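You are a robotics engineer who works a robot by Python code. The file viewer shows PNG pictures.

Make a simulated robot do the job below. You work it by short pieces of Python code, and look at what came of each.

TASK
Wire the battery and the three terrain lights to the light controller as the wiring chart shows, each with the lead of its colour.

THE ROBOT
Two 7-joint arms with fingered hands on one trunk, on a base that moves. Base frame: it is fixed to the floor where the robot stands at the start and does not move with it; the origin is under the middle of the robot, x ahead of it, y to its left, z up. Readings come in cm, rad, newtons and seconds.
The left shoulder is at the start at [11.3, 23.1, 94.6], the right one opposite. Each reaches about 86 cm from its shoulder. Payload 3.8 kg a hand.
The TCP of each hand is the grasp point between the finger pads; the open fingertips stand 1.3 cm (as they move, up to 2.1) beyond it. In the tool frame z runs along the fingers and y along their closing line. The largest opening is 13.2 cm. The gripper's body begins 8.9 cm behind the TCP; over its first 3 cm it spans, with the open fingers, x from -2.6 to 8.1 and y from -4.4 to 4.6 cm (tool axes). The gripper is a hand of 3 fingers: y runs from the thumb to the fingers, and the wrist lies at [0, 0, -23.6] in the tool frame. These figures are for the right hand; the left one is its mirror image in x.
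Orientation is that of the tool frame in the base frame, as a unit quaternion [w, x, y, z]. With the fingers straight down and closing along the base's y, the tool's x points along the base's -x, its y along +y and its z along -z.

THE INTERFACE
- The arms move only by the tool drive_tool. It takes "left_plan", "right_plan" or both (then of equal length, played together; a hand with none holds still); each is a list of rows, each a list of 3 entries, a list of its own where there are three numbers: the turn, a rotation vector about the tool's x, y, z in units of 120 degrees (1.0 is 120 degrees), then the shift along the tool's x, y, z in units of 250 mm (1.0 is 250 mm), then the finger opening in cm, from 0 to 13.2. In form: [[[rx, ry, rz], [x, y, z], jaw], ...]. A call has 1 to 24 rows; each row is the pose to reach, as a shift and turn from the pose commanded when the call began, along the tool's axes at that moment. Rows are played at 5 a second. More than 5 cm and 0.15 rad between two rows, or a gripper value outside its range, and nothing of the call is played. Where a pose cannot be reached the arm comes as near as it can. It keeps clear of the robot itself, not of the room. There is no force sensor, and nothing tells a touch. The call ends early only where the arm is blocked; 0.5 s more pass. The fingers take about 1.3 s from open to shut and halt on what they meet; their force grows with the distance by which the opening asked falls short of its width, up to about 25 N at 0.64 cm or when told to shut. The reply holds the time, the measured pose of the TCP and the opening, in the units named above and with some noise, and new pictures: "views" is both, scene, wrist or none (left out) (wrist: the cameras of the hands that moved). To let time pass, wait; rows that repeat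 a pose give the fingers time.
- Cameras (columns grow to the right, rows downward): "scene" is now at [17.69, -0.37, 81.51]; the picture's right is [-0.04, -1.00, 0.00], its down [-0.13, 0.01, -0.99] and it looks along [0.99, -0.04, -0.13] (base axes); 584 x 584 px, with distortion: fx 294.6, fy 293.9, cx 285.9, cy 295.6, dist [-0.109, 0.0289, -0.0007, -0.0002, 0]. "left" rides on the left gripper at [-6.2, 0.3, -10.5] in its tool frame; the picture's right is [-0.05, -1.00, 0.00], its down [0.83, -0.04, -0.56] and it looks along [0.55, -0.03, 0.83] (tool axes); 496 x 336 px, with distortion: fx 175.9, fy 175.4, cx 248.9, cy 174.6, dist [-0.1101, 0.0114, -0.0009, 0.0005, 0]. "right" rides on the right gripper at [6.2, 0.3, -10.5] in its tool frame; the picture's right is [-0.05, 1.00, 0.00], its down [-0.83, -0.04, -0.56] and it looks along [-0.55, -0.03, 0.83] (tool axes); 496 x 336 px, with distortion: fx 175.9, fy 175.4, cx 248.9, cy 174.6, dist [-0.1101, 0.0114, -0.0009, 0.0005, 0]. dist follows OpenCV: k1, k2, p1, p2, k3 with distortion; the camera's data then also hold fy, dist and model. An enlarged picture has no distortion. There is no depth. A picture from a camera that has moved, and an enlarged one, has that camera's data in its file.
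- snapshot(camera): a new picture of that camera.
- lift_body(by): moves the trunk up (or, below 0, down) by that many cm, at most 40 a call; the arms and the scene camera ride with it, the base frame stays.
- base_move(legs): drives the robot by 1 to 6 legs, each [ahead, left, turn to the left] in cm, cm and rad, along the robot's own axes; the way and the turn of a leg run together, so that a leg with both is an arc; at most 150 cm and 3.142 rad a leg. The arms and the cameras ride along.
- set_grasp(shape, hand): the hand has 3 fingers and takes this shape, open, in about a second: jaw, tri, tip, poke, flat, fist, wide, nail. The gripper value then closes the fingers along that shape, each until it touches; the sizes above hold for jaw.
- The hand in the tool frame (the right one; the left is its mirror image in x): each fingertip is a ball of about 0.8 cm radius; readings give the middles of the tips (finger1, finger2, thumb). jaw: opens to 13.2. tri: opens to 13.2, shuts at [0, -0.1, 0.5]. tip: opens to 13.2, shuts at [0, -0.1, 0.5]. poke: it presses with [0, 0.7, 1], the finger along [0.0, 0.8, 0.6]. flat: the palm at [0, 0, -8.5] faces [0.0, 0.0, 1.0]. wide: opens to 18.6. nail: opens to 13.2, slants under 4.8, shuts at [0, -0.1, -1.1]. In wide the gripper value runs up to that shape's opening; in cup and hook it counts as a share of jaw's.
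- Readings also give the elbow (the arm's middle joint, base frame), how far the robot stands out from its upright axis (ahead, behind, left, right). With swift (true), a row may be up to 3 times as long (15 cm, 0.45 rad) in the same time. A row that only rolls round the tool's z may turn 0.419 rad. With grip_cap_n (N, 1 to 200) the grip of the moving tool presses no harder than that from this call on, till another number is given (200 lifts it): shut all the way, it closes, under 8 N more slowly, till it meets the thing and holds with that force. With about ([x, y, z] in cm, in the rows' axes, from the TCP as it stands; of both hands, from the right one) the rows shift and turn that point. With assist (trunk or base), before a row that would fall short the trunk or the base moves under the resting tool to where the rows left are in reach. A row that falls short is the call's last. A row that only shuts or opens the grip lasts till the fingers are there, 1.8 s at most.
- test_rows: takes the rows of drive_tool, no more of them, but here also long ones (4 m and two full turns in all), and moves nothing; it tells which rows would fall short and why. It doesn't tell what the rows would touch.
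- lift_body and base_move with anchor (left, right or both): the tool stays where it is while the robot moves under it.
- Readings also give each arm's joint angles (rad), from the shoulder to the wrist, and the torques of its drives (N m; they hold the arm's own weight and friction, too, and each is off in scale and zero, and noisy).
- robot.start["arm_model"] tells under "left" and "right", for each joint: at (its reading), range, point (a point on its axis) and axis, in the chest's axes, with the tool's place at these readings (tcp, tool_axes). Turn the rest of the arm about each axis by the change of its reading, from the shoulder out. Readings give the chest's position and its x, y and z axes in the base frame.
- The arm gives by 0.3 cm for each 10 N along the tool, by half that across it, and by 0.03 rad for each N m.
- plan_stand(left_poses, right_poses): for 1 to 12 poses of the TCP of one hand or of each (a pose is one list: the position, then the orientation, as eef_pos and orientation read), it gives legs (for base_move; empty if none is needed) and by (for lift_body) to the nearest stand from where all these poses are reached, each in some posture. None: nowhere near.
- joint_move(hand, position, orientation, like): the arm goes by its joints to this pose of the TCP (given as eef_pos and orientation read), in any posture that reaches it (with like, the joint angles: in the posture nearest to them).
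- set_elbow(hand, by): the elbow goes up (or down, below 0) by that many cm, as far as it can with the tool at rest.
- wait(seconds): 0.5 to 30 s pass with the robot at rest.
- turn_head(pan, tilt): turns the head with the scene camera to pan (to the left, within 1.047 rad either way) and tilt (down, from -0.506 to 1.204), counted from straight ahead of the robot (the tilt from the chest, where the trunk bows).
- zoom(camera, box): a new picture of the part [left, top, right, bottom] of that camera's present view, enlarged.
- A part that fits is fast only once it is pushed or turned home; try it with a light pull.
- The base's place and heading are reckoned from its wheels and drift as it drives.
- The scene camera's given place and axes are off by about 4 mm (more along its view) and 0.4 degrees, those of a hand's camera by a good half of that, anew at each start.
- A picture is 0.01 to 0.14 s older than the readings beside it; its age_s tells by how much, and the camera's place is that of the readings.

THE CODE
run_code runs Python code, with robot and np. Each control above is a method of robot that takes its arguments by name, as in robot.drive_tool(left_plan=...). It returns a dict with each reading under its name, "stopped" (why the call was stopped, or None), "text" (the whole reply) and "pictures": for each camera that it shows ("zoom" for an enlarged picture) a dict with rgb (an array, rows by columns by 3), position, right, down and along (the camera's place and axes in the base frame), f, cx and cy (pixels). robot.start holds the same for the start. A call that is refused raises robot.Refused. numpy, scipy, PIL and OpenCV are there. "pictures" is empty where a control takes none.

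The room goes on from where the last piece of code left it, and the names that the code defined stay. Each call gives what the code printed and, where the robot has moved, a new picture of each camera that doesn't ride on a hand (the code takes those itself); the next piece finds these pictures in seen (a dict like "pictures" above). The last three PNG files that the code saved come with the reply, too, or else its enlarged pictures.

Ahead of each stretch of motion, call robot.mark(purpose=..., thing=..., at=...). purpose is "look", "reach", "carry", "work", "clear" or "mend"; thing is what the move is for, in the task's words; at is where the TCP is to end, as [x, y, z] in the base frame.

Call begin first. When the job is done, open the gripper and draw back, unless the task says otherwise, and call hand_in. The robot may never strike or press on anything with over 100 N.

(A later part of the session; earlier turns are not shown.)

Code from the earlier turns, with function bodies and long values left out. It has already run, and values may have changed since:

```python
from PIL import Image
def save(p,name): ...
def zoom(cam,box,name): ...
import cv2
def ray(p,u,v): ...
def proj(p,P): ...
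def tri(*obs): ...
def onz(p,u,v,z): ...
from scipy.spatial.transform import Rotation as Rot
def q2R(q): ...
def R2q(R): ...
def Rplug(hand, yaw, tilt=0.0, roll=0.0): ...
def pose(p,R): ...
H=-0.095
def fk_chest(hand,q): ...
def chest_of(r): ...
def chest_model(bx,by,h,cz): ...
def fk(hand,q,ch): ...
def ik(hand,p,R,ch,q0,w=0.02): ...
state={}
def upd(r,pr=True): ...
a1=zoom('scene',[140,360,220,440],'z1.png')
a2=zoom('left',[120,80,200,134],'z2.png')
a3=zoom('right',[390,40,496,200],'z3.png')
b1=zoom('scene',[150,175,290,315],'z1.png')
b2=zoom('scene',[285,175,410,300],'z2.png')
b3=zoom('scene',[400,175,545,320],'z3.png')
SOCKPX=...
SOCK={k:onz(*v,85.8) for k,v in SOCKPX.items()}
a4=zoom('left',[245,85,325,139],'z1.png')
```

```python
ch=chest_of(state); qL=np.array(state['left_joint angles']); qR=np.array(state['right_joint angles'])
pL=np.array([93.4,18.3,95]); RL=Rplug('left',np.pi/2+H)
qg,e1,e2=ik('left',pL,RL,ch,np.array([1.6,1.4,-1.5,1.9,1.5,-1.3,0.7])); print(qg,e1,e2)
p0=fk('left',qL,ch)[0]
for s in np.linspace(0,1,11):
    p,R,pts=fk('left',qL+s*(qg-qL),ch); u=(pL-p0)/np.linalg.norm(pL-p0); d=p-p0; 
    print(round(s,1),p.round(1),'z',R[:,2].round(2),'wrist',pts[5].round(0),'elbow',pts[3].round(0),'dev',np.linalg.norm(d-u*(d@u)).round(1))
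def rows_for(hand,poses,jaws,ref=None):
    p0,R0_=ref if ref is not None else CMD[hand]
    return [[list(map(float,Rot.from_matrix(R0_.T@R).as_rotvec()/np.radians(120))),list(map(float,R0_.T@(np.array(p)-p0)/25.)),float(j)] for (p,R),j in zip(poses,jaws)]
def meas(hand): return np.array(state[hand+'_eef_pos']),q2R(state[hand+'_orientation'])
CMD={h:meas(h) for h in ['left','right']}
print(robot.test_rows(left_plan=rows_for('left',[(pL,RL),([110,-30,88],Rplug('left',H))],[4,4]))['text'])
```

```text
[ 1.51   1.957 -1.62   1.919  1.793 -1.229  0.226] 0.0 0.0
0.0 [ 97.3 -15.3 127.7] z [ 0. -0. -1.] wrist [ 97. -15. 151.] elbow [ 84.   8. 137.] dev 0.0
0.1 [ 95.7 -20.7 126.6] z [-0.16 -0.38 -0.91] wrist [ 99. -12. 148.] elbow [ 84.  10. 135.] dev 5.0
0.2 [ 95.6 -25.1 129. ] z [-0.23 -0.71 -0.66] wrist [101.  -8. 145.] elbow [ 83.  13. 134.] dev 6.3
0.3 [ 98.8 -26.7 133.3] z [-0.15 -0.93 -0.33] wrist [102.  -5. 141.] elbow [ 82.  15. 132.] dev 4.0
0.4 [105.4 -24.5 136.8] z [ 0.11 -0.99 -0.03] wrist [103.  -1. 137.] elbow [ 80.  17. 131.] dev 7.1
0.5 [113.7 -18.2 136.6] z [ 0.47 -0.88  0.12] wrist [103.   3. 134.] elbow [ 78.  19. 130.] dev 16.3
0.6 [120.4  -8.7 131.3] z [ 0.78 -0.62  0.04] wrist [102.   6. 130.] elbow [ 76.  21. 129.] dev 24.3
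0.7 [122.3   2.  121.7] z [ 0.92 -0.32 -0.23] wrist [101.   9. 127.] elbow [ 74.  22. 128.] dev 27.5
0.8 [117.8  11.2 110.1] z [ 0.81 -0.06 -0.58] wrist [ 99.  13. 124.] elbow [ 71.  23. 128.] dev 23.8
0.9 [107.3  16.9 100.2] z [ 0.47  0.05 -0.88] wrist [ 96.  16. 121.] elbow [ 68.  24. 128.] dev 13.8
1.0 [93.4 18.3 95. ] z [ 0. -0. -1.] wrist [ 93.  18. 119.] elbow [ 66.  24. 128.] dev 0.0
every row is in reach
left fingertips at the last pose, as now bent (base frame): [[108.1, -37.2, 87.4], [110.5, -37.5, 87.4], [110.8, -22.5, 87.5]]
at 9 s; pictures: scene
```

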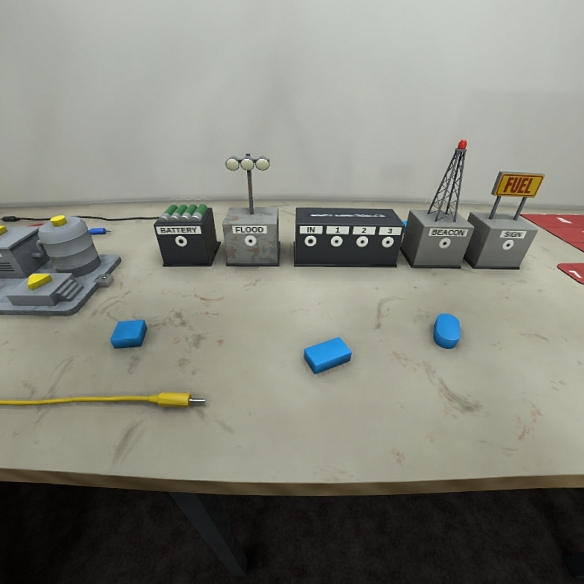

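```python
def segdist(p,a,b):
    u=b-a; t=np.clip((p-a)@u/(u@u),0,1); return np.linalg.norm(p-a-t*u)
res=[]
for tgt in [[97,12,112],[100,10,116],[103,10,118],[95,14,118],[105,8,120]]:
  for roll in [0,-0.4,0.4,0.7]:
    Rt=Rot.from_rotvec([0,-roll,0]).as_matrix()@RL
    qg,e1,e2=ik('left',np.array(tgt,float),Rt,ch,np.array([1.9,1.4,-1.4,1.7,1.3,-1.3,0.5]))
    P=np.array([fk('left',qL+s*(qg-qL),ch)[0] for s in np.linspace(0,1,21)])
    print(tgt,roll,qg.round(2),e1,'dev',round(max(segdist(p,P[0],P[-1]) for p in P),1),'minz',P[:,2].min().round(1),'maxx',P[:,0].max().round(1),'len',np.linalg.norm(np.diff(P,axis=0),axis=1).sum().round(0))
```

```text
[97, 12, 112] 0 [ 1.88  1.82 -1.44  1.79  1.92 -1.74  0.39] 0.0 dev 31.1 minz 112.0 maxx 122.6 len 115.0
[97, 12, 112] -0.4 [ 1.99  1.56 -1.7   1.43  2.06 -2.01  0.28] 0.0 dev 35.6 minz 111.4 maxx 129.1 len 126.0
[97, 12, 112] 0.4 [ 1.91  2.1  -1.46  2.13  1.76 -1.37  0.45] 0.0 dev 25.1 minz 112.0 maxx 115.4 len 100.0
[97, 12, 112] 0.7 [ 1.93  2.3  -1.55  2.34  1.54 -1.06  0.52] 0.0 dev 20.0 minz 112.0 maxx 110.1 len 86.0
[100, 10, 116] 0 [ 1.93  1.69 -1.39  1.64  1.93 -1.84  0.41] 0.0 dev 33.7 minz 116.0 maxx 124.3 len 117.0
[100, 10, 116] -0.4 [ 2.24  1.39 -2.    1.23  2.18 -2.01  0.19] 0.0 dev 37.4 minz 115.2 maxx 130.9 len 126.0
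[100, 10, 116] 0.4 [ 1.95  1.95 -1.38  2.    1.78 -1.47  0.49] 0.0 dev 27.9 minz 116.0 maxx 117.1 len 102.0
[100, 10, 116] 0.7 [ 1.96  2.15 -1.44  2.25  1.59 -1.17  0.58] 0.0 dev 22.5 minz 116.0 maxx 111.7 len 89.0
[103, 10, 118] 0 [ 1.95  1.58 -1.37  1.47  1.9  -1.9   0.35] 0.0 dev 36.5 minz 118.0 maxx 126.5 len 119.0
[103, 10, 118] -0.4 [ 2.31  1.23 -2.23  0.99  2.29 -2.01  0.03] 0.0 dev 38.9 minz 116.9 maxx 133.7 len 127.0
[103, 10, 118] 0.4 [ 1.95  1.85 -1.36  1.86  1.78 -1.52  0.46] 0.0 dev 30.5 minz 118.0 maxx 119.4 len 104.0
[103, 10, 118] 0.7 [ 1.95  2.05 -1.41  2.13  1.6  -1.2   0.56] 0.0 dev 24.9 minz 118.0 maxx 114.1 len 91.0
[95, 14, 118] 0 [ 1.97  1.85 -1.37  1.71  1.95 -1.92  0.34] 0.0 dev 34.9 minz 118.0 maxx 121.4 len 120.0
[95, 14, 118] -0.4 [ 2.55  1.52 -2.34  1.36  2.2  -2.01  0.13] 0.0 dev 37.1 minz 117.4 maxx 127.9 len 128.0
[95, 14, 118] 0.4 [ 2.01  2.12 -1.36  2.03  1.84 -1.57  0.37] 0.0 dev 30.7 minz 118.0 maxx 114.3 len 107.0
[95, 14, 118] 0.7 [ 2.05  2.34 -1.43  2.25  1.71 -1.26  0.38] 0.0 dev 27.0 minz 118.0 maxx 109.0 len 95.0
[105, 8, 120] 0 [ 1.98  1.48 -1.35  1.35  1.88 -1.94  0.36] 0.0 dev 37.8 minz 120.0 maxx 127.6 len 119.0
[105, 8, 120] -0.4 [ 2.37  1.04 -2.51  0.8   2.51 -2.01 -0.1 ] 0.0 dev 39.2 minz 118.3 maxx 135.9 len 127.0
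[105, 8, 120] 0.4 [ 1.98  1.75 -1.33  1.78  1.77 -1.57  0.49] 0.0 dev 32.1 minz 120.0 maxx 120.6 len 105.0
[105, 8, 120] 0.7 [ 1.96  1.94 -1.36  2.06  1.6  -1.26  0.6 ] 0.0 dev 26.5 minz 120.0 maxx 115.3 len 92.0
at 9 s; pictures: none, as the robot has not moved
```

```python
from scipy.interpolate import CubicSpline, PchipInterpolator
from scipy.spatial.transform import RotationSpline, Slerp
JAW={'left':13.2,'right':13.2}
def path(hand,wps,ts=None):
    # wps: list of (p,R,jaw); returns f(s), s in 0..1, smooth through the waypoints
    P=[CMD[hand][0]]+[np.array(w[0],float) for w in wps]; Rs=[CMD[hand][1]]+[w[1] for w in wps]; J=[JAW[hand]]+[w[2] for w in wps]
    if ts is None:
        d=[max(np.linalg.norm(P[i+1]-P[i]),33*Rot.from_matrix(Rs[i].T@Rs[i+1]).magnitude(),1e-3) for i in range(len(wps))]
        t=np.r_[0,np.cumsum(d)]/sum(d)
    else: t=np.r_[0,ts]
    fp=PchipInterpolator(t,np.array(P)); fr=Slerp(t,Rot.from_matrix(np.array(Rs)))
    return lambda s:(fp(s),fr(min(max(s,0),1)).as_matrix(),float(np.interp(s,t,J)))
def ease(n,a=0.2):
    s=np.arange(1,n+1)/n; v=1/(1-a)
    return np.where(s<a,v*s*s/(2*a),np.where(s>1-a,1-v*(1-s)**2/(2*a),v*(s-a/2)))
def plan(wp,vmax=4.0,wmax=0.13,nmin=1,ts=None):
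    fs={h:path(h,w,(ts or {}).get(h)) for h,w in wp.items()}
    for n in range(nmin,200):
        ss=ease(n) if n>2 else np.arange(1,n+1)/n; out={h:[f(s) for s in ss] for h,f in fs.items()}; ok=True
        for h,L in out.items():
            pp,RR=CMD[h]
            for p,R,j in L:
                if np.linalg.norm(p-pp)>vmax or Rot.from_matrix(RR.T@R).magnitude()>wmax: ok=False
                pp,RR=p,R
        if ok: return out
def test(out):
    n=len(next(iter(out.values()))); idx=sorted(set(np.linspace(0,n-1,min(n,24)).round().astype(int)))
    kw={h+'_plan':rows_for(h,[L[i][:2] for i in idx],[L[i][2] for i in idx]) for h,L in out.items()}
    t=robot.test_rows(**kw)['text']; print(n,'rows:',t); return 'every row is in reach' in t
def play(out,views='none',pr=True,**kw):
    n=len(next(iter(out.values()))); k=int(np.ceil(n/24)); m=int(np.ceil(n/k))
    for i in range(0,n,m):
        args={h+'_plan':rows_for(h,[x[:2] for x in L[i:i+m]],[x[2] for x in L[i:i+m]]) for h,L in out.items()}
        r=robot.drive_tool(**args,views=views if i+m>=n else 'none',**kw); upd(r,False)
        for h,L in out.items():
            CMD[h]=L[i:i+m][-1][:2]; JAW[h]=L[i:i+m][-1][2]
        if r['stopped']:
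            print('STOPPED',r['stopped']); 
            for h in out: CMD[h]=meas(h)
            break
    upd(r,pr)
    if pr:
        for h in out: print(h,'err',(meas(h)[0]-CMD[h][0]).round(2),Rot.from_matrix(meas(h)[1]@CMD[h][1].T).as_rotvec().round(3),'tips',state[h+'_fingertips'])
    return r
Rt=Rot.from_rotvec([0,-0.85,0]).as_matrix()@RL; tgt=np.array([100.,10,110])
qg,e1,e2=ik('left',tgt,Rt,ch,np.array([1.9,1.4,-1.4,1.7,1.3,-1.3,0.5]))
P=np.array([fk('left',qL+s*(qg-qL),ch)[0] for s in np.linspace(0,1,21)])
print(qg,e1,max(segdist(p,P[0],P[-1]) for p in P),P[:,0].max())
robot.mark(purpose='reach',thing='yellow lead, left plug',at=[93.4,18.3,82.8])
try:
    r=upd(robot.joint_move(hand='left',position=list(tgt),orientation=R2q(Rt),like=[float(a) for a in qg]))
    CMD['left']=(tgt,Rt)
    out=plan({'left':[([93.4,18.3,91],RL,3.5)],'right':[([91,-30,108],Rplug('right',-1.1),7),([90.2,-22.1,91],Rplug('right',-np.pi/2+H),3.5)]})
    test(out)
except robot.Refused as e: print('refused',e)
```

```text
[ 1.866  2.257 -1.648  2.424  1.218 -0.841  0.773] 0.0 14.014578844499185 109.34472228013907
left [99.96, 10.09, 109.98] plugdir [0.062 0.995 0.073] z [ 0.75   0.002 -0.661] gap 13.17 q [1.74, 2.253, -1.543, 2.424, 1.223, -0.803, 0.796] elb [56.25, 24.57, 128.25]
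right [94.49, -50.07, 128.25] plugdir [ 0.996 -0.09   0.006] z [ 0.006 -0.    -1.   ] gap 13.2 q [2.224, 1.091, -1.222, 1.501, 2.135, -2.009, -0.51] elb [77.46, -70.42, 137.84]
t 14.3 stopped None base [55.19, -29.15, -0.09] chest [54.82, -29.48, 117.61]
17 rows: every row is in reach
left fingertips at the last pose, as now bent (base frame): [[100.7, 16.4, 90.5], [100.9, 18.8, 90.5], [85.9, 19.0, 90.6]]
right fingertips at the last pose, as now bent (base frame): [[97.5, -21.7, 90.5], [97.3, -24.1, 90.5], [82.6, -21.5, 90.7]]
at 14 s; pictures: scene
```

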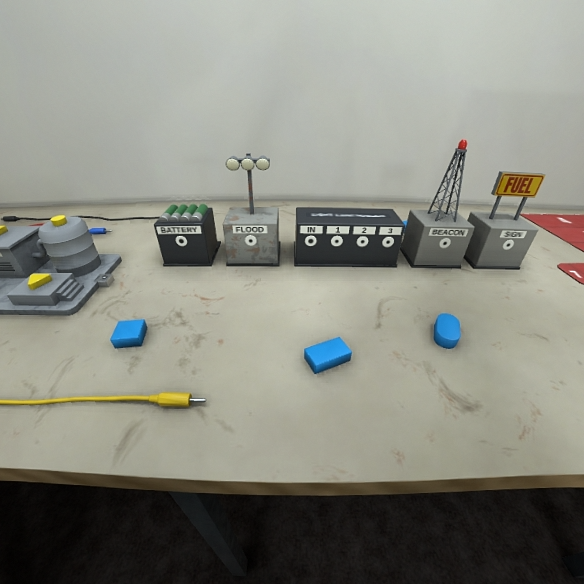

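```python
CMD['right']=meas('right')
out=plan({'left':[([93.4,18.3,90],RL,3.0)],'right':[([91,-30,108],Rplug('right',-1.1),7),([90.2,-22.1,90],Rplug('right',-np.pi/2+H),3.0)]})
r=play(out,views='wrist')
L2=r['pictures']['left'];R2=r['pictures']['right']
def zoom_at(cam,P,w,name):
    p=robot.snapshot(camera=cam)['pictures'][cam]; u,v=proj(p,P); Hh,W=p['rgb'].shape[:2]; h=w*Hh/W
    u=min(max(u,w/2),W-w/2); v=min(max(v,h/2),Hh-h/2)
    return zoom(cam,[int(round(u-w/2)),int(round(v-h/2)),int(round(u+w/2)),int(round(v+h/2))],name)
save(R2,'z3.png')
c1=zoom_at('left',[93.4,19,82],110,'z1.png'); c2=zoom_at('right',[90.2,-23,82],110,'z2.png')
```

```text
left [93.42, 18.23, 90.09] plugdir [0.097 0.995 0.   ] z [ 0.006 -0.    -1.   ] gap 2.87 q [1.489, 1.904, -1.737, 1.911, 1.744, -1.082, 0.244] elb [67.15, 24.65, 127.1]
right [90.07, -22.12, 90.02] plugdir [-0.096 -0.995  0.   ] z [-0.006  0.    -1.   ] gap 2.93 q [2.15, 0.267, -1.861, 1.679, 1.953, -0.956, 1.651] elb [86.94, -47.09, 130.22]
t 18.2 stopped None base [55.19, -29.15, -0.09] chest [54.85, -29.37, 117.46]
left err [ 0.02 -0.07  0.09] [-0.    -0.006 -0.003] tips [[-1.13, 1.86, 0.41], [1.2, 1.9, 0.41], [-0.12, -1.8, 0.11]]
right err [-0.13 -0.02  0.02] [ 0.     0.006 -0.001] tips [[1.25, 2.23, 0.5], [-1.24, 2.24, 0.53], [-0.06, -2.1, 0.29]]
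at 18 s; pictures: scene, z3.png, z1.png, z2.png
```

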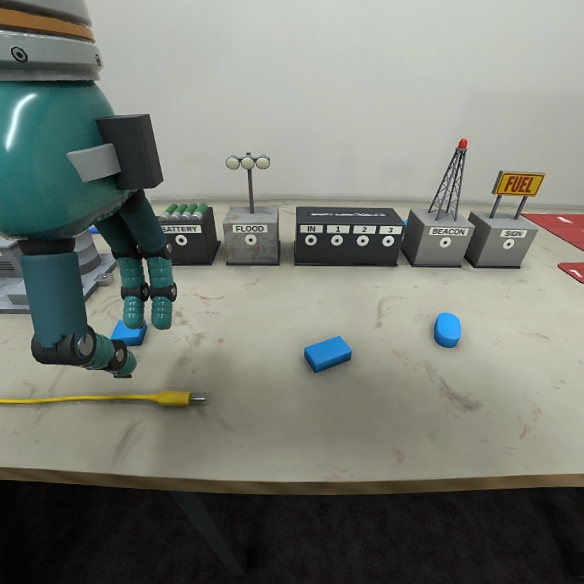

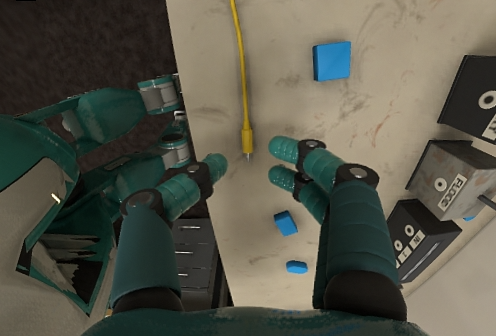

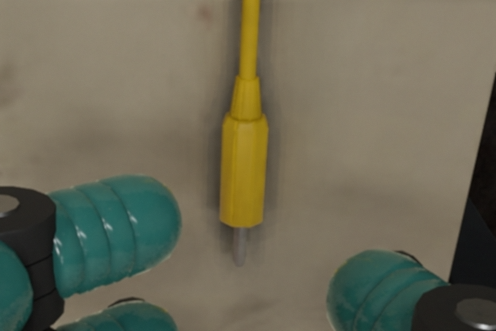

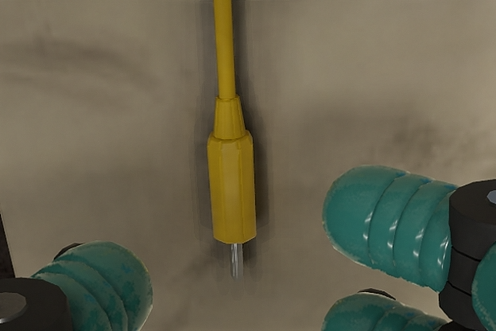

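```python
print(c1['f'],c2['f'])
for n,c,pts in [('L',c1,[(238.5,266),(241,228),(245,119),(247,77)]),('R',c2,[(237,279),(235,242),(231,139),(228,98)])]:
    print(n,[onz(c,u,v,82.05) for u,v in pts])
print('tipR',tri((c2,237,278),(a1,479,285)),tri((c2,237,278),(a4,242,175)),tri((c2,237,278),(a3,87,84)))
print('tipL',tri((c1,238.5,266),(a2,116,171)),tri((c1,238.5,266),(a3,381,67)))
print('reliefR',tri((c2,228,98),(a1,77,282)))
def width(p,a,b,P): return np.linalg.norm(ray(p,*a)[1]-ray(p,*b)[1])*np.linalg.norm(np.array(P)-p['position'])
print('w',width(c2,(210,190),(256,188),[90.2,-23,82.05]),width(c1,(220.5,170),(266,171),[93.4,19,82.05]))
d1=zoom('scene',[10,220,200,410],'z1.png')
d2=zoom('right',[110,100,410,303],'z2.png')
```

```text
747.6 748.7
L [array([93.75, 21.73, 82.05]), array([93.62, 20.58, 82.05]), array([93.38, 17.64, 82.05]), array([93.28, 16.64, 82.05])]
R [array([ 89.42, -26.15,  82.05]), array([ 89.54, -24.99,  82.05]), array([ 89.88, -22.12,  82.05]), array([ 89.96, -21.09,  82.05])]
tipR (array([ 89.51, -25.79,  82.7 ]), [0.05, 0.05]) (array([ 89.22, -26.5 ,  81.54]), [0.18, 0.18]) (array([ 89.54, -26.03,  82.23]), [0.1, 0.1])
tipL (array([93.63, 21.19, 82.75]), [0.17, 0.17]) (array([93.89, 21.44, 82.56]), [0.16, 0.16])
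reliefR (array([ 90.01, -20.91,  82.72]), [0.01, 0.01])
w 1.1954265009595915 1.1718893365026366
at 18 s; pictures: z1.png, z2.png
```

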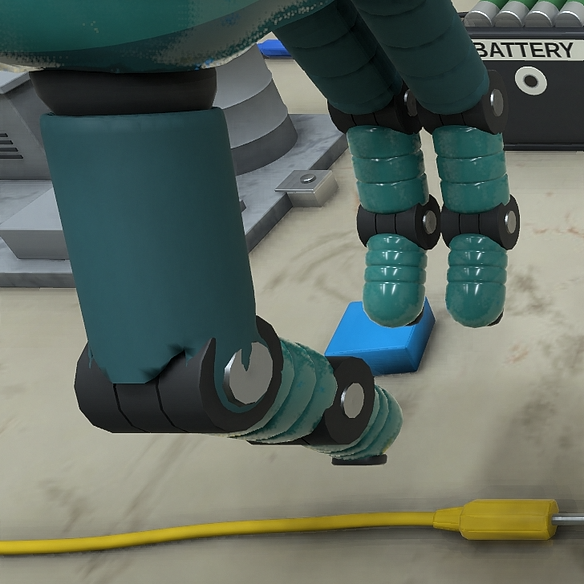

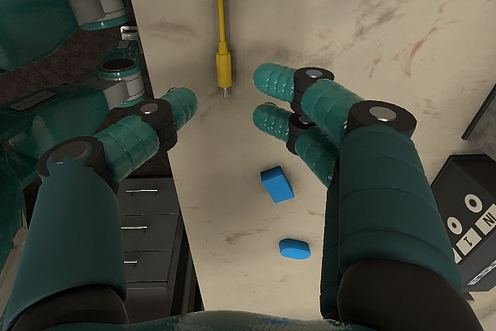

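```python
def tips_w(hand):
    p,R=meas(hand); return [p+R@np.array(t) for t in state[hand+'_fingertips']]
def overlay(c,balls=(),pts=(),name='o.png',scale=2):
    im=cv2.resize(c['rgb'],None,fx=scale,fy=scale,interpolation=cv2.INTER_CUBIC).copy()
    for P in balls:
        d=np.array(P)-c['position']; d/=np.linalg.norm(d); a=np.cross(d,[0.3,0.5,0.8]); a/=np.linalg.norm(a); b=np.cross(d,a)
        pl=np.array([(proj(c,P+0.8*(np.cos(t)*a+np.sin(t)*b))+0.5)*scale-0.5 for t in np.linspace(0,6.283,60)])
        cv2.polylines(im,[np.round(pl*16).astype(np.int32)],True,(255,0,0),1,cv2.LINE_AA,4)
    for P in pts:
        u=(proj(c,P)+0.5)*scale-0.5; cv2.drawMarker(im,tuple(int(round(x)) for x in u),(255,0,255),cv2.MARKER_CROSS,12,1)
    Image.fromarray(im).save(name)
overlay(c1,tips_w('left'),name='z1.png'); overlay(c2,tips_w('right'),name='z2.png'); overlay(d1,tips_w('right'),name='z3.png',scale=1.5)
def on_tool_x(c,hand,u,v,x):
    p,R=meas(hand); o,d=ray(c,u,v); o=R.T@(o-p); d=R.T@d; return (o+d*(x-o[0])/d[0]).round(2)
print('thumb hubs',on_tool_x(d2,'right',148,108,1.0),on_tool_x(d2,'right',70,146,1.25))
print('finger hubs',on_tool_x(d2,'right',314,73,2.15),on_tool_x(d2,'right',378,113,2.3))
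```

```text
thumb hubs [ 1.   -3.39 -1.42] [ 1.25 -5.31 -4.13]
finger hubs [ 2.15  3.79 -1.15] [ 2.3   4.62 -4.51]
at 18 s; pictures: z1.png, z2.png, z3.png
```

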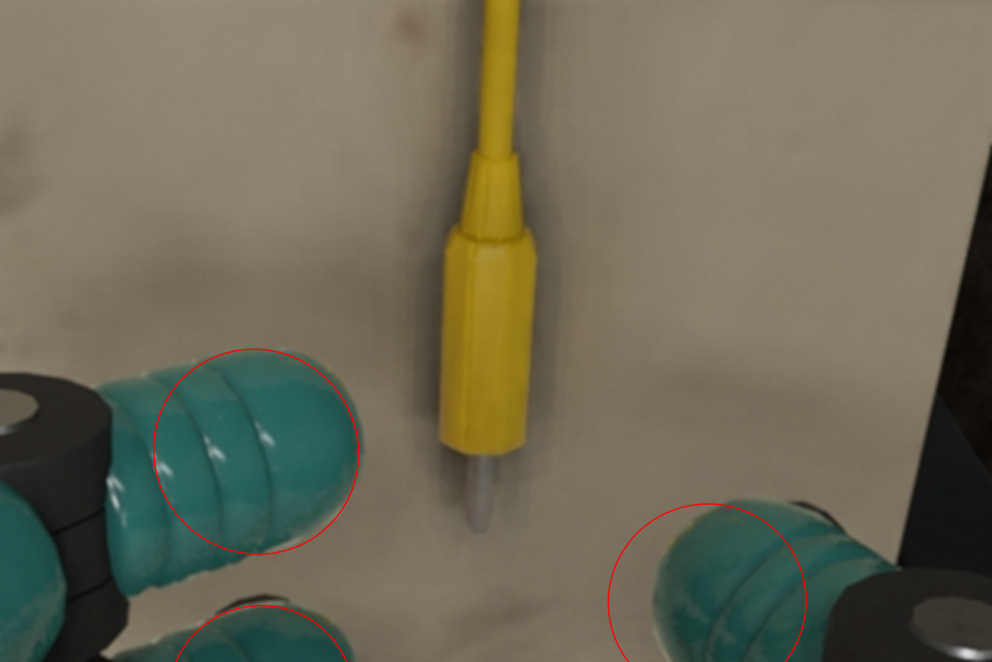

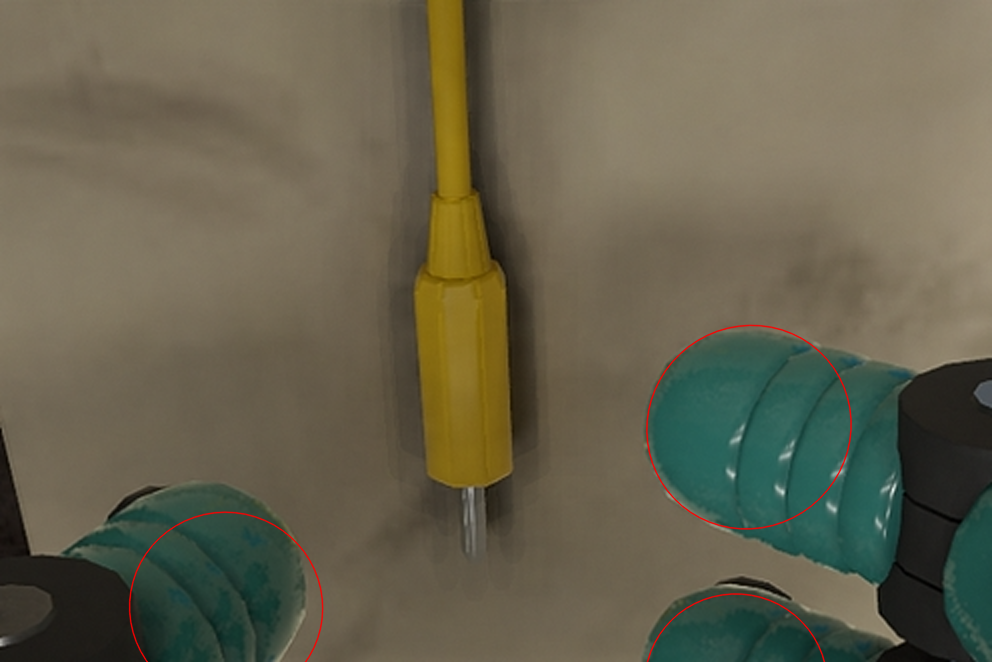

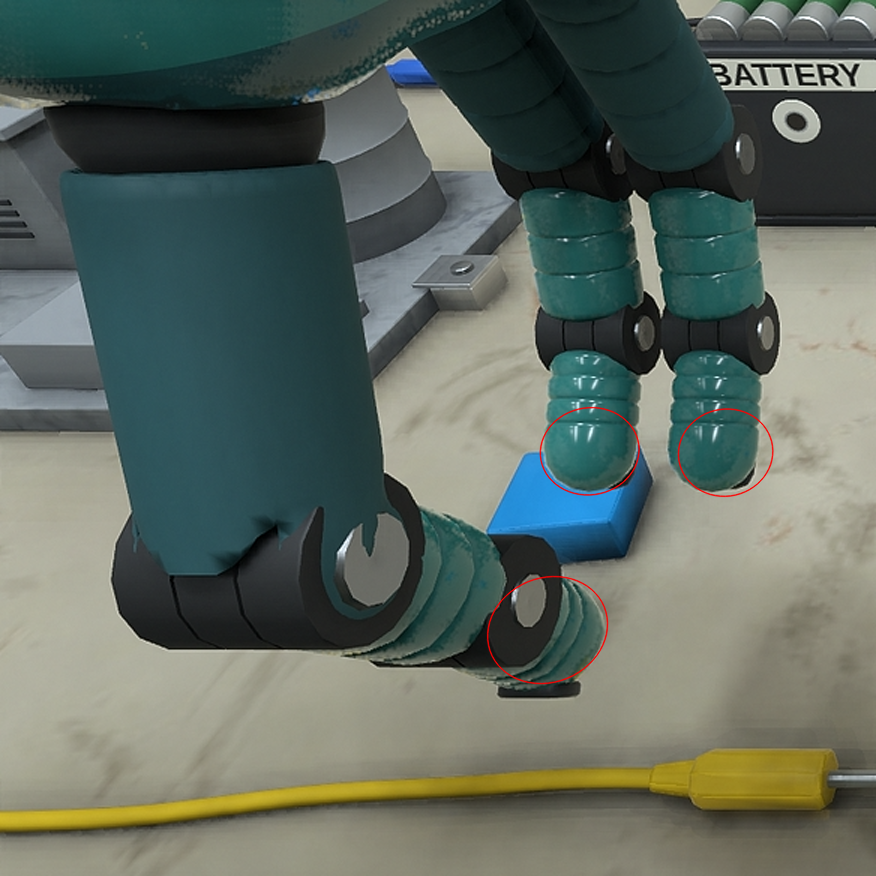

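```python
def plug_pose(c,tip,relief,z):
    a=onz(c,*tip,z); b=onz(c,*relief,z); d=a-b; Ln=np.linalg.norm(d); d/=Ln
    return a,d,np.arctan2(d[1],d[0]),Ln
TILT=0.07
tL,dL,hL,lL=plug_pose(c1,(238.5,266),(247,77),82.45); tR,dR,hR,lR=plug_pose(c2,(237,279),(228,98),82.45)
print(tL,hL,lL,tR,hR,lR)
gL=tL-dL*3.35; gR=tR-dR*3.35
out=plan({'left':[([gL[0],gL[1],85.3],Rplug('left',hL,TILT),2.6)],'right':[([gR[0],gR[1],85.3],Rplug('right',hR,TILT),2.6)]},vmax=1.6)
r=play(out,views='wrist')
e1=zoom_at('left',tL-dL*2.3,124,'z1.png'); e2=zoom_at('right',tR-dR*2.3,124,'z2.png'); e3=zoom_at('scene',gR+[0,0,1.2],100,'z3.png')
```

```text
[93.73 21.52 82.45] 1.480679622593418 5.000289991590488 [ 89.46 -25.93  82.45] -1.677460667680119 4.97829288009454
left [93.33, 18.09, 85.4] plugdir [0.09  0.994 0.065] z [ 0.003  0.065 -0.998] gap 2.56 q [1.403, 1.805, -1.778, 1.911, 1.597, -0.983, 0.386] elb [69.7, 24.27, 125.92]
right [89.59, -22.51, 85.3] plugdir [-0.103 -0.992  0.073] z [-0.014 -0.071 -0.997] gap 2.55 q [2.084, 0.159, -1.927, 1.597, 1.927, -0.955, 1.669] elb [87.28, -44.63, 126.83]
t 19.5 stopped None base [55.2, -29.15, -0.09] chest [54.56, -29.4, 117.73]
left err [-0.1  -0.09  0.1 ] [-0.005  0.003 -0.   ] tips [[-1.18, 2.11, 0.56], [1.16, 2.14, 0.58], [-0.02, -2.22, 0.4]]
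right err [-0.23  0.09  0.  ] [-0.002  0.006  0.003] tips [[1.2, 2.08, 0.6], [-1.23, 2.12, 0.59], [-0.01, -2.23, 0.4]]
at 19 s; pictures: scene, z1.png, z2.png, z3.png
```

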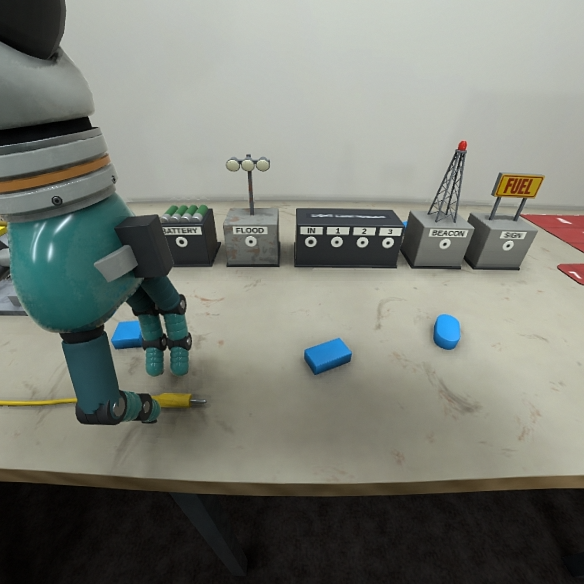

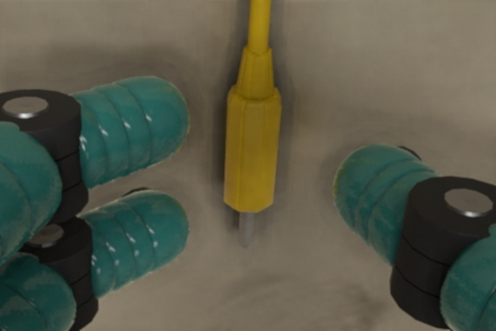

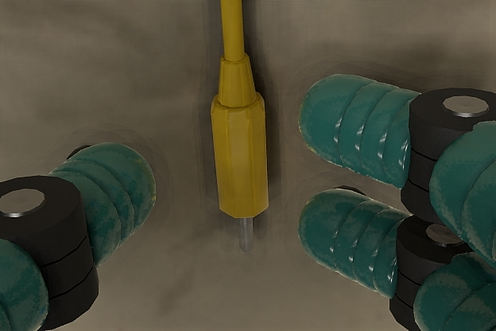

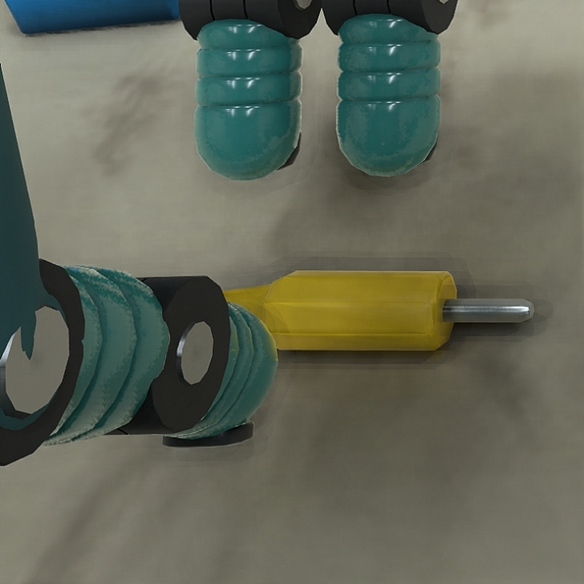

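```python
tw=tips_w('right'); print(np.array(tw))
print('rear ball',tri((e2,343,117),(e3,247,128)),'front ball',tri((e2,339,228),(e3,388,125)))
print('tip',tri((e2,247,251),(e3,533,311)),'tip by two hand views',tri((e2,247,251),(c2,237,279)),'relief',tri((e2,235,57),(c2,228,98)))
print('L tip',tri((e1,245,246),(c1,238.5,266)),tri((e1,258,49),(c1,247,77)))
for z in [82.0,82.3,82.6]:
    print(z,'R',plug_pose(e2,(247,251),(235,57),z),plug_pose(c2,(237,279),(228,98),z))
    print(z,'L',plug_pose(e1,(245,246),(258,49),z),plug_pose(c1,(238.5,266),(247,77),z))
    print(width(e2,(213.5,150),(267,148),onz(e2,240,149,z)),width(c2,(210,190),(256,188),onz(c2,233,189,z)),width(e3,(370,270),(370,350),onz(e3,370,310,z)))
overlay(e1,tips_w('left'),name='z1.png'); overlay(e2,tips_w('right'),name='z2.png'); overlay(e3,tips_w('right'),name='z3.png',scale=1.5)
```

```text
[[ 91.774 -21.578  84.602]
 [ 91.564 -23.992  84.788]
 [ 87.366 -22.318  84.916]]
rear ball (array([ 91.78, -21.45,  84.76]), [0.1, 0.1]) front ball (array([ 91.52, -23.74,  84.95]), [0.06, 0.06])
tip (array([ 89.46, -25.85,  82.79]), [0.08, 0.08]) tip by two hand views (array([ 89.46, -25.63,  82.98]), [0.04, 0.04]) relief (array([ 89.92, -20.95,  82.54]), [0.07, 0.07])
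L tip (array([93.7 , 21.62, 82.25]), [0.03, 0.03]) (array([93.25, 16.6 , 82.17]), [0.03, 0.03])
82.0 R (array([ 89.32, -26.44,  82.  ]), array([-0.095, -0.996,  0.   ]), np.float64(-1.665568596570406), np.float64(5.283710817219279)) (array([ 89.42, -26.18,  82.  ]), array([-0.106, -0.994,  0.   ]), np.float64(-1.6766978553305305), np.float64(5.108620165954793))
82.0 L (array([93.68, 21.82, 82.  ]), array([0.091, 0.996, 0.   ]), np.float64(1.4797862995524353), np.float64(5.17140213095056)) (array([93.75, 21.75, 82.  ]), array([0.092, 0.996, 0.   ]), np.float64(1.4788990352407363), np.float64(5.121611074652195))
1.2249404390565628 1.2106516266304104 1.215140034124519
82.3 R (array([ 89.36, -26.19,  82.3 ]), array([-0.093, -0.996,  0.   ]), np.float64(-1.6639114879113905), np.float64(5.162363799656124)) (array([ 89.44, -26.01,  82.3 ]), array([-0.108, -0.994,  0.   ]), np.float64(-1.6785932697403774), np.float64(5.01913339133361))
82.3 L (array([93.67, 21.58, 82.3 ]), array([0.091, 0.996, 0.   ]), np.float64(1.4795987088698541), np.float64(5.050990001969909)) (array([93.74, 21.59, 82.3 ]), array([0.091, 0.996, 0.   ]), np.float64(1.4794180489131386), np.float64(5.041031640448212))
1.1973098181339668 1.1908796832092687 1.1989698097154908
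82.6 R (array([ 89.39, -25.94,  82.6 ]), array([-0.093, -0.996,  0.   ]), np.float64(-1.6641496892561798), np.float64(5.041953986303326)) (array([ 89.47, -25.84,  82.6 ]), array([-0.105, -0.994,  0.   ]), np.float64(-1.676309330317968), np.float64(4.937458860588106))
82.6 L (array([93.66, 21.34, 82.6 ]), array([0.091, 0.996, 0.   ]), np.float64(1.4795866870382095), np.float64(4.94053640812412)) (array([93.73, 21.44, 82.6 ]), array([0.093, 0.996, 0.   ]), np.float64(1.477946662072345), np.float64(4.961370778323267))
1.169624279258899 1.1713394589489803 1.1825697073861094
at 19 s; pictures: z1.png, z2.png, z3.png
```

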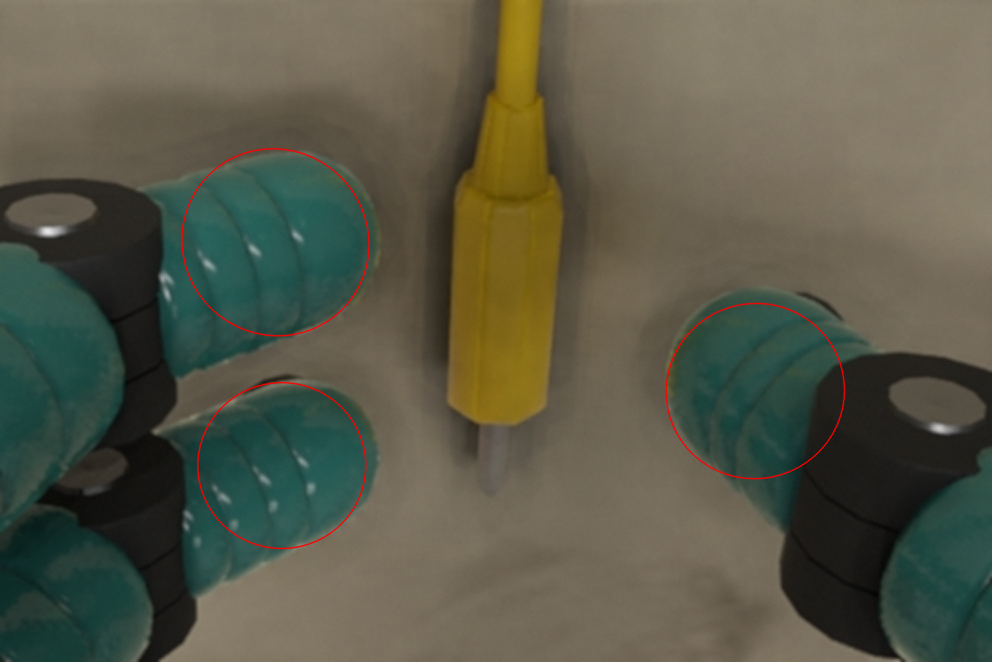

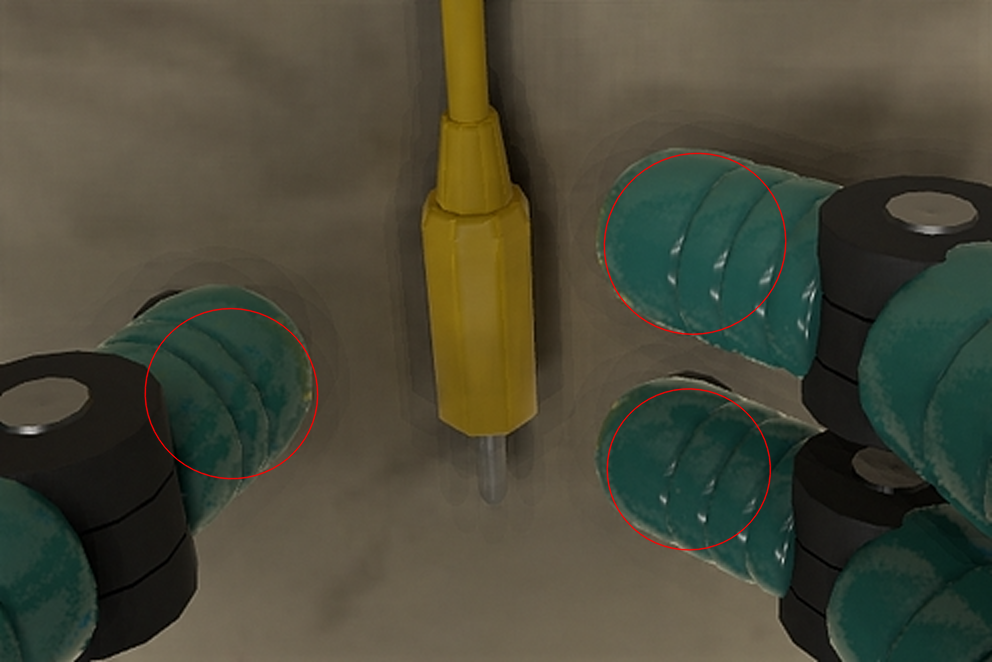

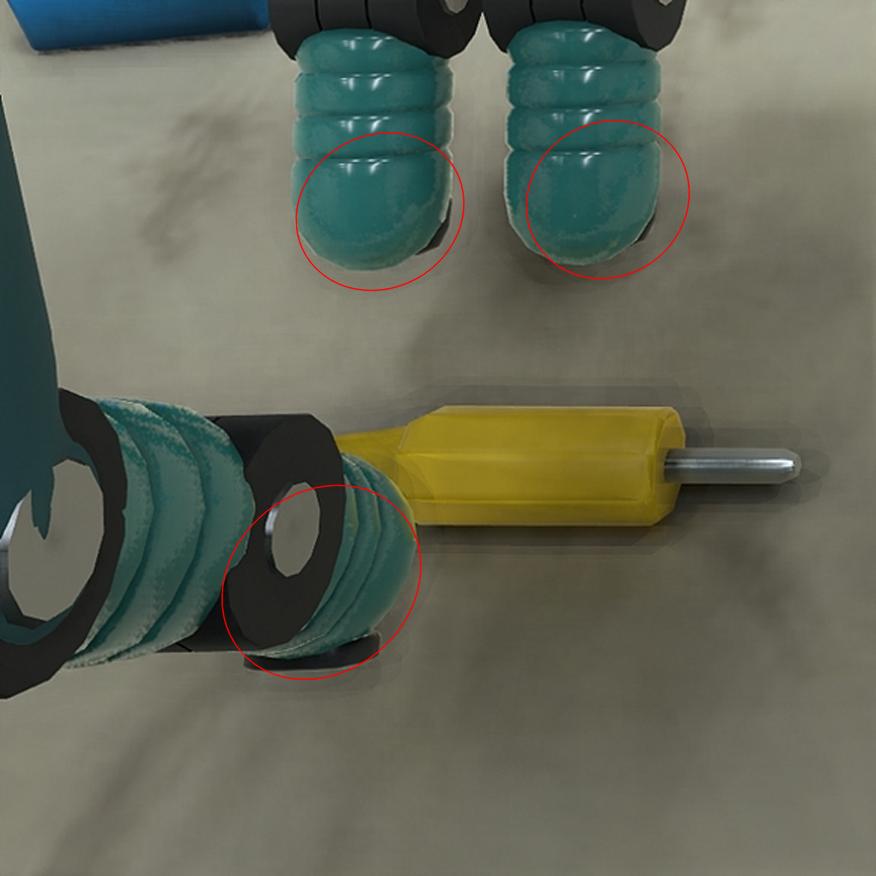

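```python
def err(h): return meas(h)[0]-CMD[h][0]
hL=1.480;hR=-1.668
tgL=np.array([93.40,18.19,83.08])-0.7*err('left'); tgR=np.array([89.745,-22.69,83.08])-0.7*err('right')
out=plan({'left':[(tgL,Rplug('left',hL,TILT),2.2)],'right':[(tgR,Rplug('right',hR,TILT),2.2)]},vmax=0.8)
tq0={h:np.array(state[h+'_joint torques']) for h in CMD}
r=play(out)
print({h:np.array(state[h+'_joint torques'])-tq0[h] for h in CMD})
f1=zoom_at('left',tL-dL*2.3,124,'z1.png'); f2=zoom_at('right',tR-dR*2.3,124,'z2.png'); f3=zoom_at('scene',gR+[0,0,0.5],100,'z3.png')
```

```text
left [93.62, 18.21, 83.41] plugdir [0.09  0.994 0.065] z [ 0.011  0.065 -0.998] gap 2.39 q [1.363, 1.765, -1.789, 1.88, 1.58, -0.929, 0.394] elb [70.72, 24.27, 125.29]
right [89.72, -22.66, 83.4] plugdir [-0.096 -0.993  0.067] z [-0.007 -0.066 -0.998] gap 2.25 q [2.046, 0.14, -1.95, 1.574, 1.895, -0.93, 1.665] elb [87.38, -44.31, 125.68]
t 20.6 stopped None base [55.19, -29.15, -0.09] chest [54.57, -29.55, 117.67]
left err [ 0.15 -0.05  0.4 ] [-0.005 -0.005  0.   ] tips [[-1.23, 1.91, 0.53], [1.17, 1.99, 0.5], [-0.01, -2.07, 0.4]]
right err [-0.18  0.09  0.32] [0.003 0.001 0.001] tips [[1.21, 1.78, 0.47], [-1.18, 1.93, 0.54], [-0.03, -2.02, 0.32]]
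{'left': array([-2.79, -2.34, -2.88,  0.9 ,  0.41,  0.17, -0.01]), 'right': array([-2.47, -1.52, -1.74,  1.4 ,  0.31,  0.03, -0.01])}
at 21 s; pictures: scene, z1.png, z2.png, z3.png
```

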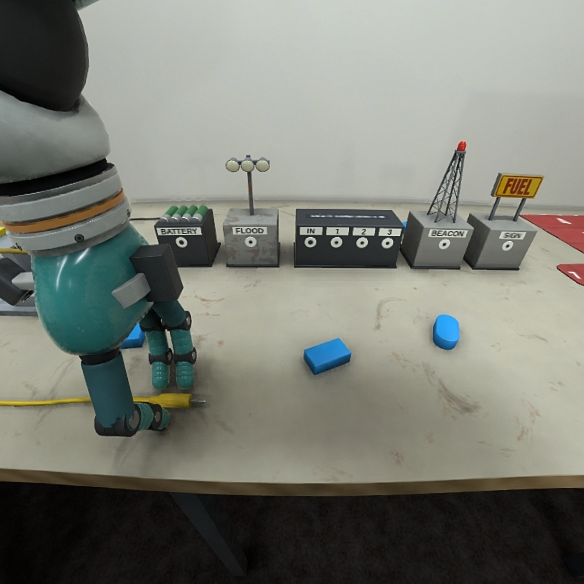

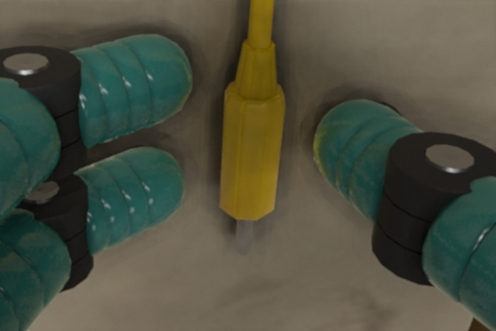

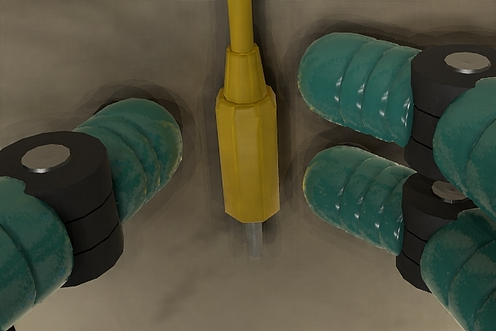

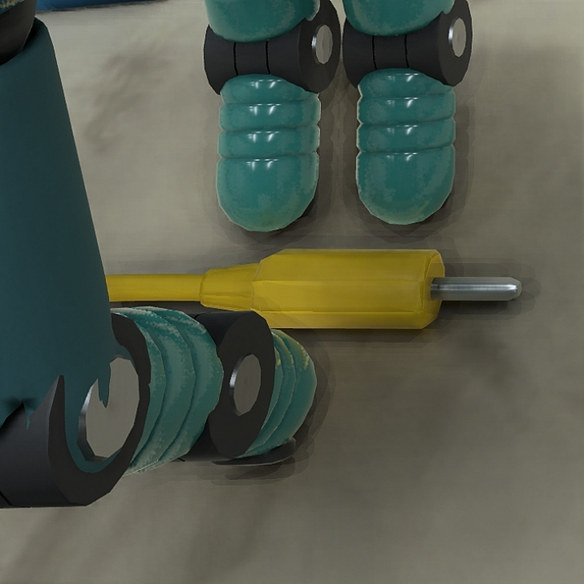

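```python
T=82.0
for h,c,tip,rel in [('left',f1,(243,254),(261,44)),('right',f2,(255,260),(242,48))]:
    t,d,hd,Ln=plug_pose(c,tip,rel,82.6); n=np.array([-d[1],d[0],0])
    print(h,t,hd,Ln,[(round((t-w)@d,2),round((w-t)@n,2)) for w in tips_w(h)])
robot.mark(purpose='reach',thing='yellow lead, both plugs',at=[89.7,-22.7,83.3])
out={h:[(CMD[h][0]+[0,0,0.2],CMD[h][1],2.2),(CMD[h][0]+[0,0,0.2],CMD[h][1],0.0)] for h in CMD}
r=play(out,grip_cap_n=20)
g1=zoom_at('left',tL-dL*2.3,124,'z1.png'); g2=zoom_at('right',tR-dR*2.3,124,'z2.png'); g3=zoom_at('scene',gR+[0,0,0.5],100,'z3.png')
```

```text
left [93.65 21.47 82.6 ] 1.475940149683795 4.962307930791878 [(np.float64(4.43), np.float64(-2.2)), (np.float64(2.04), np.float64(-2.27)), (np.float64(3.24), np.float64(1.79))]
right [ 89.52 -26.07  82.6 ] -1.664273107953487 5.142450777596225 [(np.float64(4.58), np.float64(1.66)), (np.float64(2.2), np.float64(1.81)), (np.float64(3.37), np.float64(-2.14))]
left [93.68, 18.2, 83.43] plugdir [0.09  0.994 0.063] z [ 0.014  0.062 -0.998] gap 0.98 q [1.365, 1.768, -1.787, 1.883, 1.581, -0.927, 0.394] elb [70.72, 24.27, 125.29]
right [89.76, -22.76, 83.54] plugdir [-0.096 -0.993  0.065] z [-0.006 -0.065 -0.998] gap 0.98 q [2.051, 0.143, -1.95, 1.581, 1.892, -0.93, 1.67] elb [87.37, -44.49, 125.72]
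t 21.5 stopped None base [55.2, -29.16, -0.09] chest [54.64, -29.49, 117.67]
left err [ 0.21 -0.06  0.22] [-0.008 -0.008 -0.   ] tips [[-1.22, 1.4, 0.56], [1.28, 1.17, 0.62], [0.0, -1.39, 0.4]]
right err [-0.14 -0.01  0.26] [ 0.005 -0.001  0.001] tips [[1.12, 1.5, 0.49], [-1.21, 1.22, 0.61], [0.05, -1.35, 0.45]]
at 22 s; pictures: scene, z1.png, z2.png, z3.png
```

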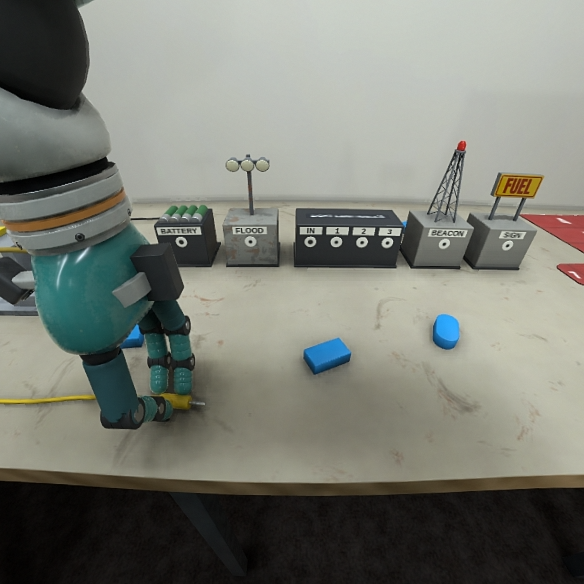

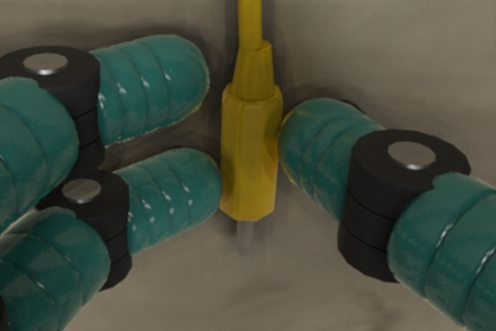

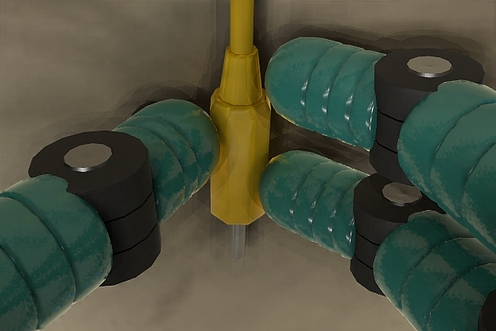

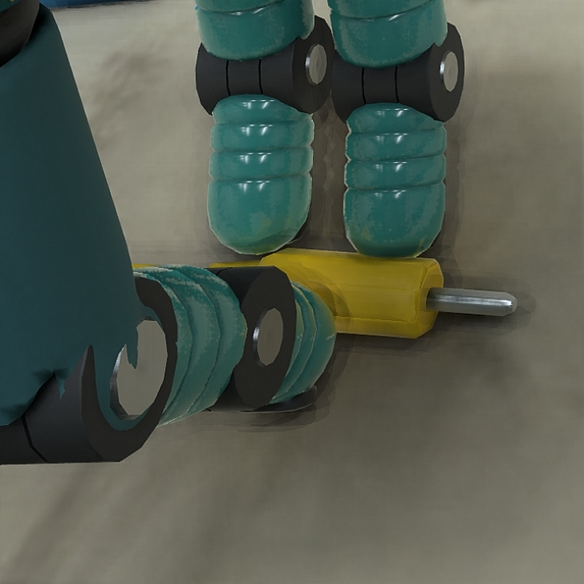

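```python
robot.mark(purpose='carry',thing='yellow lead',at=[101,-44,100])
pl,pr_=CMD['left'][0],CMD['right'][0]
wp={'left':[(pl+[0,-1,3.5],Rplug('left',hL,TILT),0),([94.5,6,97],Rplug('left',0.95,TILT),0),([99,-15,99],Rplug('left',0.1,TILT),0)],
    'right':[(pr_+[0,0.6,3.5],Rplug('right',hR,TILT),0),([92,-26,97],Rplug('right',-1.1,TILT),0),([99,-43,97],Rplug('right',H,TILT),0)]}
out=plan(wp,vmax=3.0,wmax=0.11,ts={'left':[0.12,0.52,1],'right':[0.12,0.52,1]})
print([round(float(np.linalg.norm(a[0]-b[0])),1) for a,b in zip(out['left'],out['right'])])
if test(out):
    r=play(out,views='wrist')
    def toolpt(h,v): p,R=meas(h); return p+R@np.array(v,float)
    g1=zoom_at('left',toolpt('left',[1,0,0.8]),124,'z1.png'); g2=zoom_at('right',toolpt('right',[-1,0,0.8]),124,'z2.png'); g3=zoom_at('scene',toolpt('right',[-1,0,0]),100,'z3.png')
```

```text
[41.1, 40.9, 40.5, 40.0, 39.4, 38.6, 37.8, 36.8, 35.7, 34.6, 33.6, 32.5, 31.5, 30.7, 30.0, 29.5, 29.1, 28.8, 28.5, 28.3, 28.2, 28.1, 28.1, 28.1]
24 rows: every row is in reach
left fingertips at the last pose, as now bent (base frame): [[98.0, -16.4, 98.4], [100.3, -16.0, 98.5], [98.9, -13.7, 98.6]]
right fingertips at the last pose, as now bent (base frame): [[97.9, -41.7, 96.5], [100.3, -42.0, 96.5], [98.8, -44.2, 96.6]]
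left [98.98, -15.15, 98.97] plugdir [0.992 0.102 0.068] z [ 0.068  0.009 -0.998] gap 0.0 q [1.838, 1.197, -1.545, 2.044, 1.719, -1.353, -0.175] elb [86.24, 12.12, 128.07]
right [98.89, -43.01, 97.1] plugdir [ 0.993 -0.094  0.066] z [ 0.066 -0.005 -0.998] gap 0.0 q [2.004, 0.908, -1.756, 1.866, 1.798, -1.18, -0.284] elb [83.75, -67.57, 130.52]
t 27.0 stopped None base [55.19, -29.15, -0.09] chest [54.78, -29.32, 117.58]
left err [-0.02 -0.15 -0.03] [0.002 0.002 0.002] tips [[-1.21, 0.33, 0.43], [1.21, 0.18, 0.37], [0.01, -0.18, 0.17]]
right err [-0.11 -0.01  0.1 ] [0.001 0.004 0.001] tips [[1.21, 0.29, 0.29], [-1.25, 0.36, 0.39], [-0.03, -0.18, 0.21]]
at 28 s; pictures: scene, z1.png, z2.png, z3.png
```

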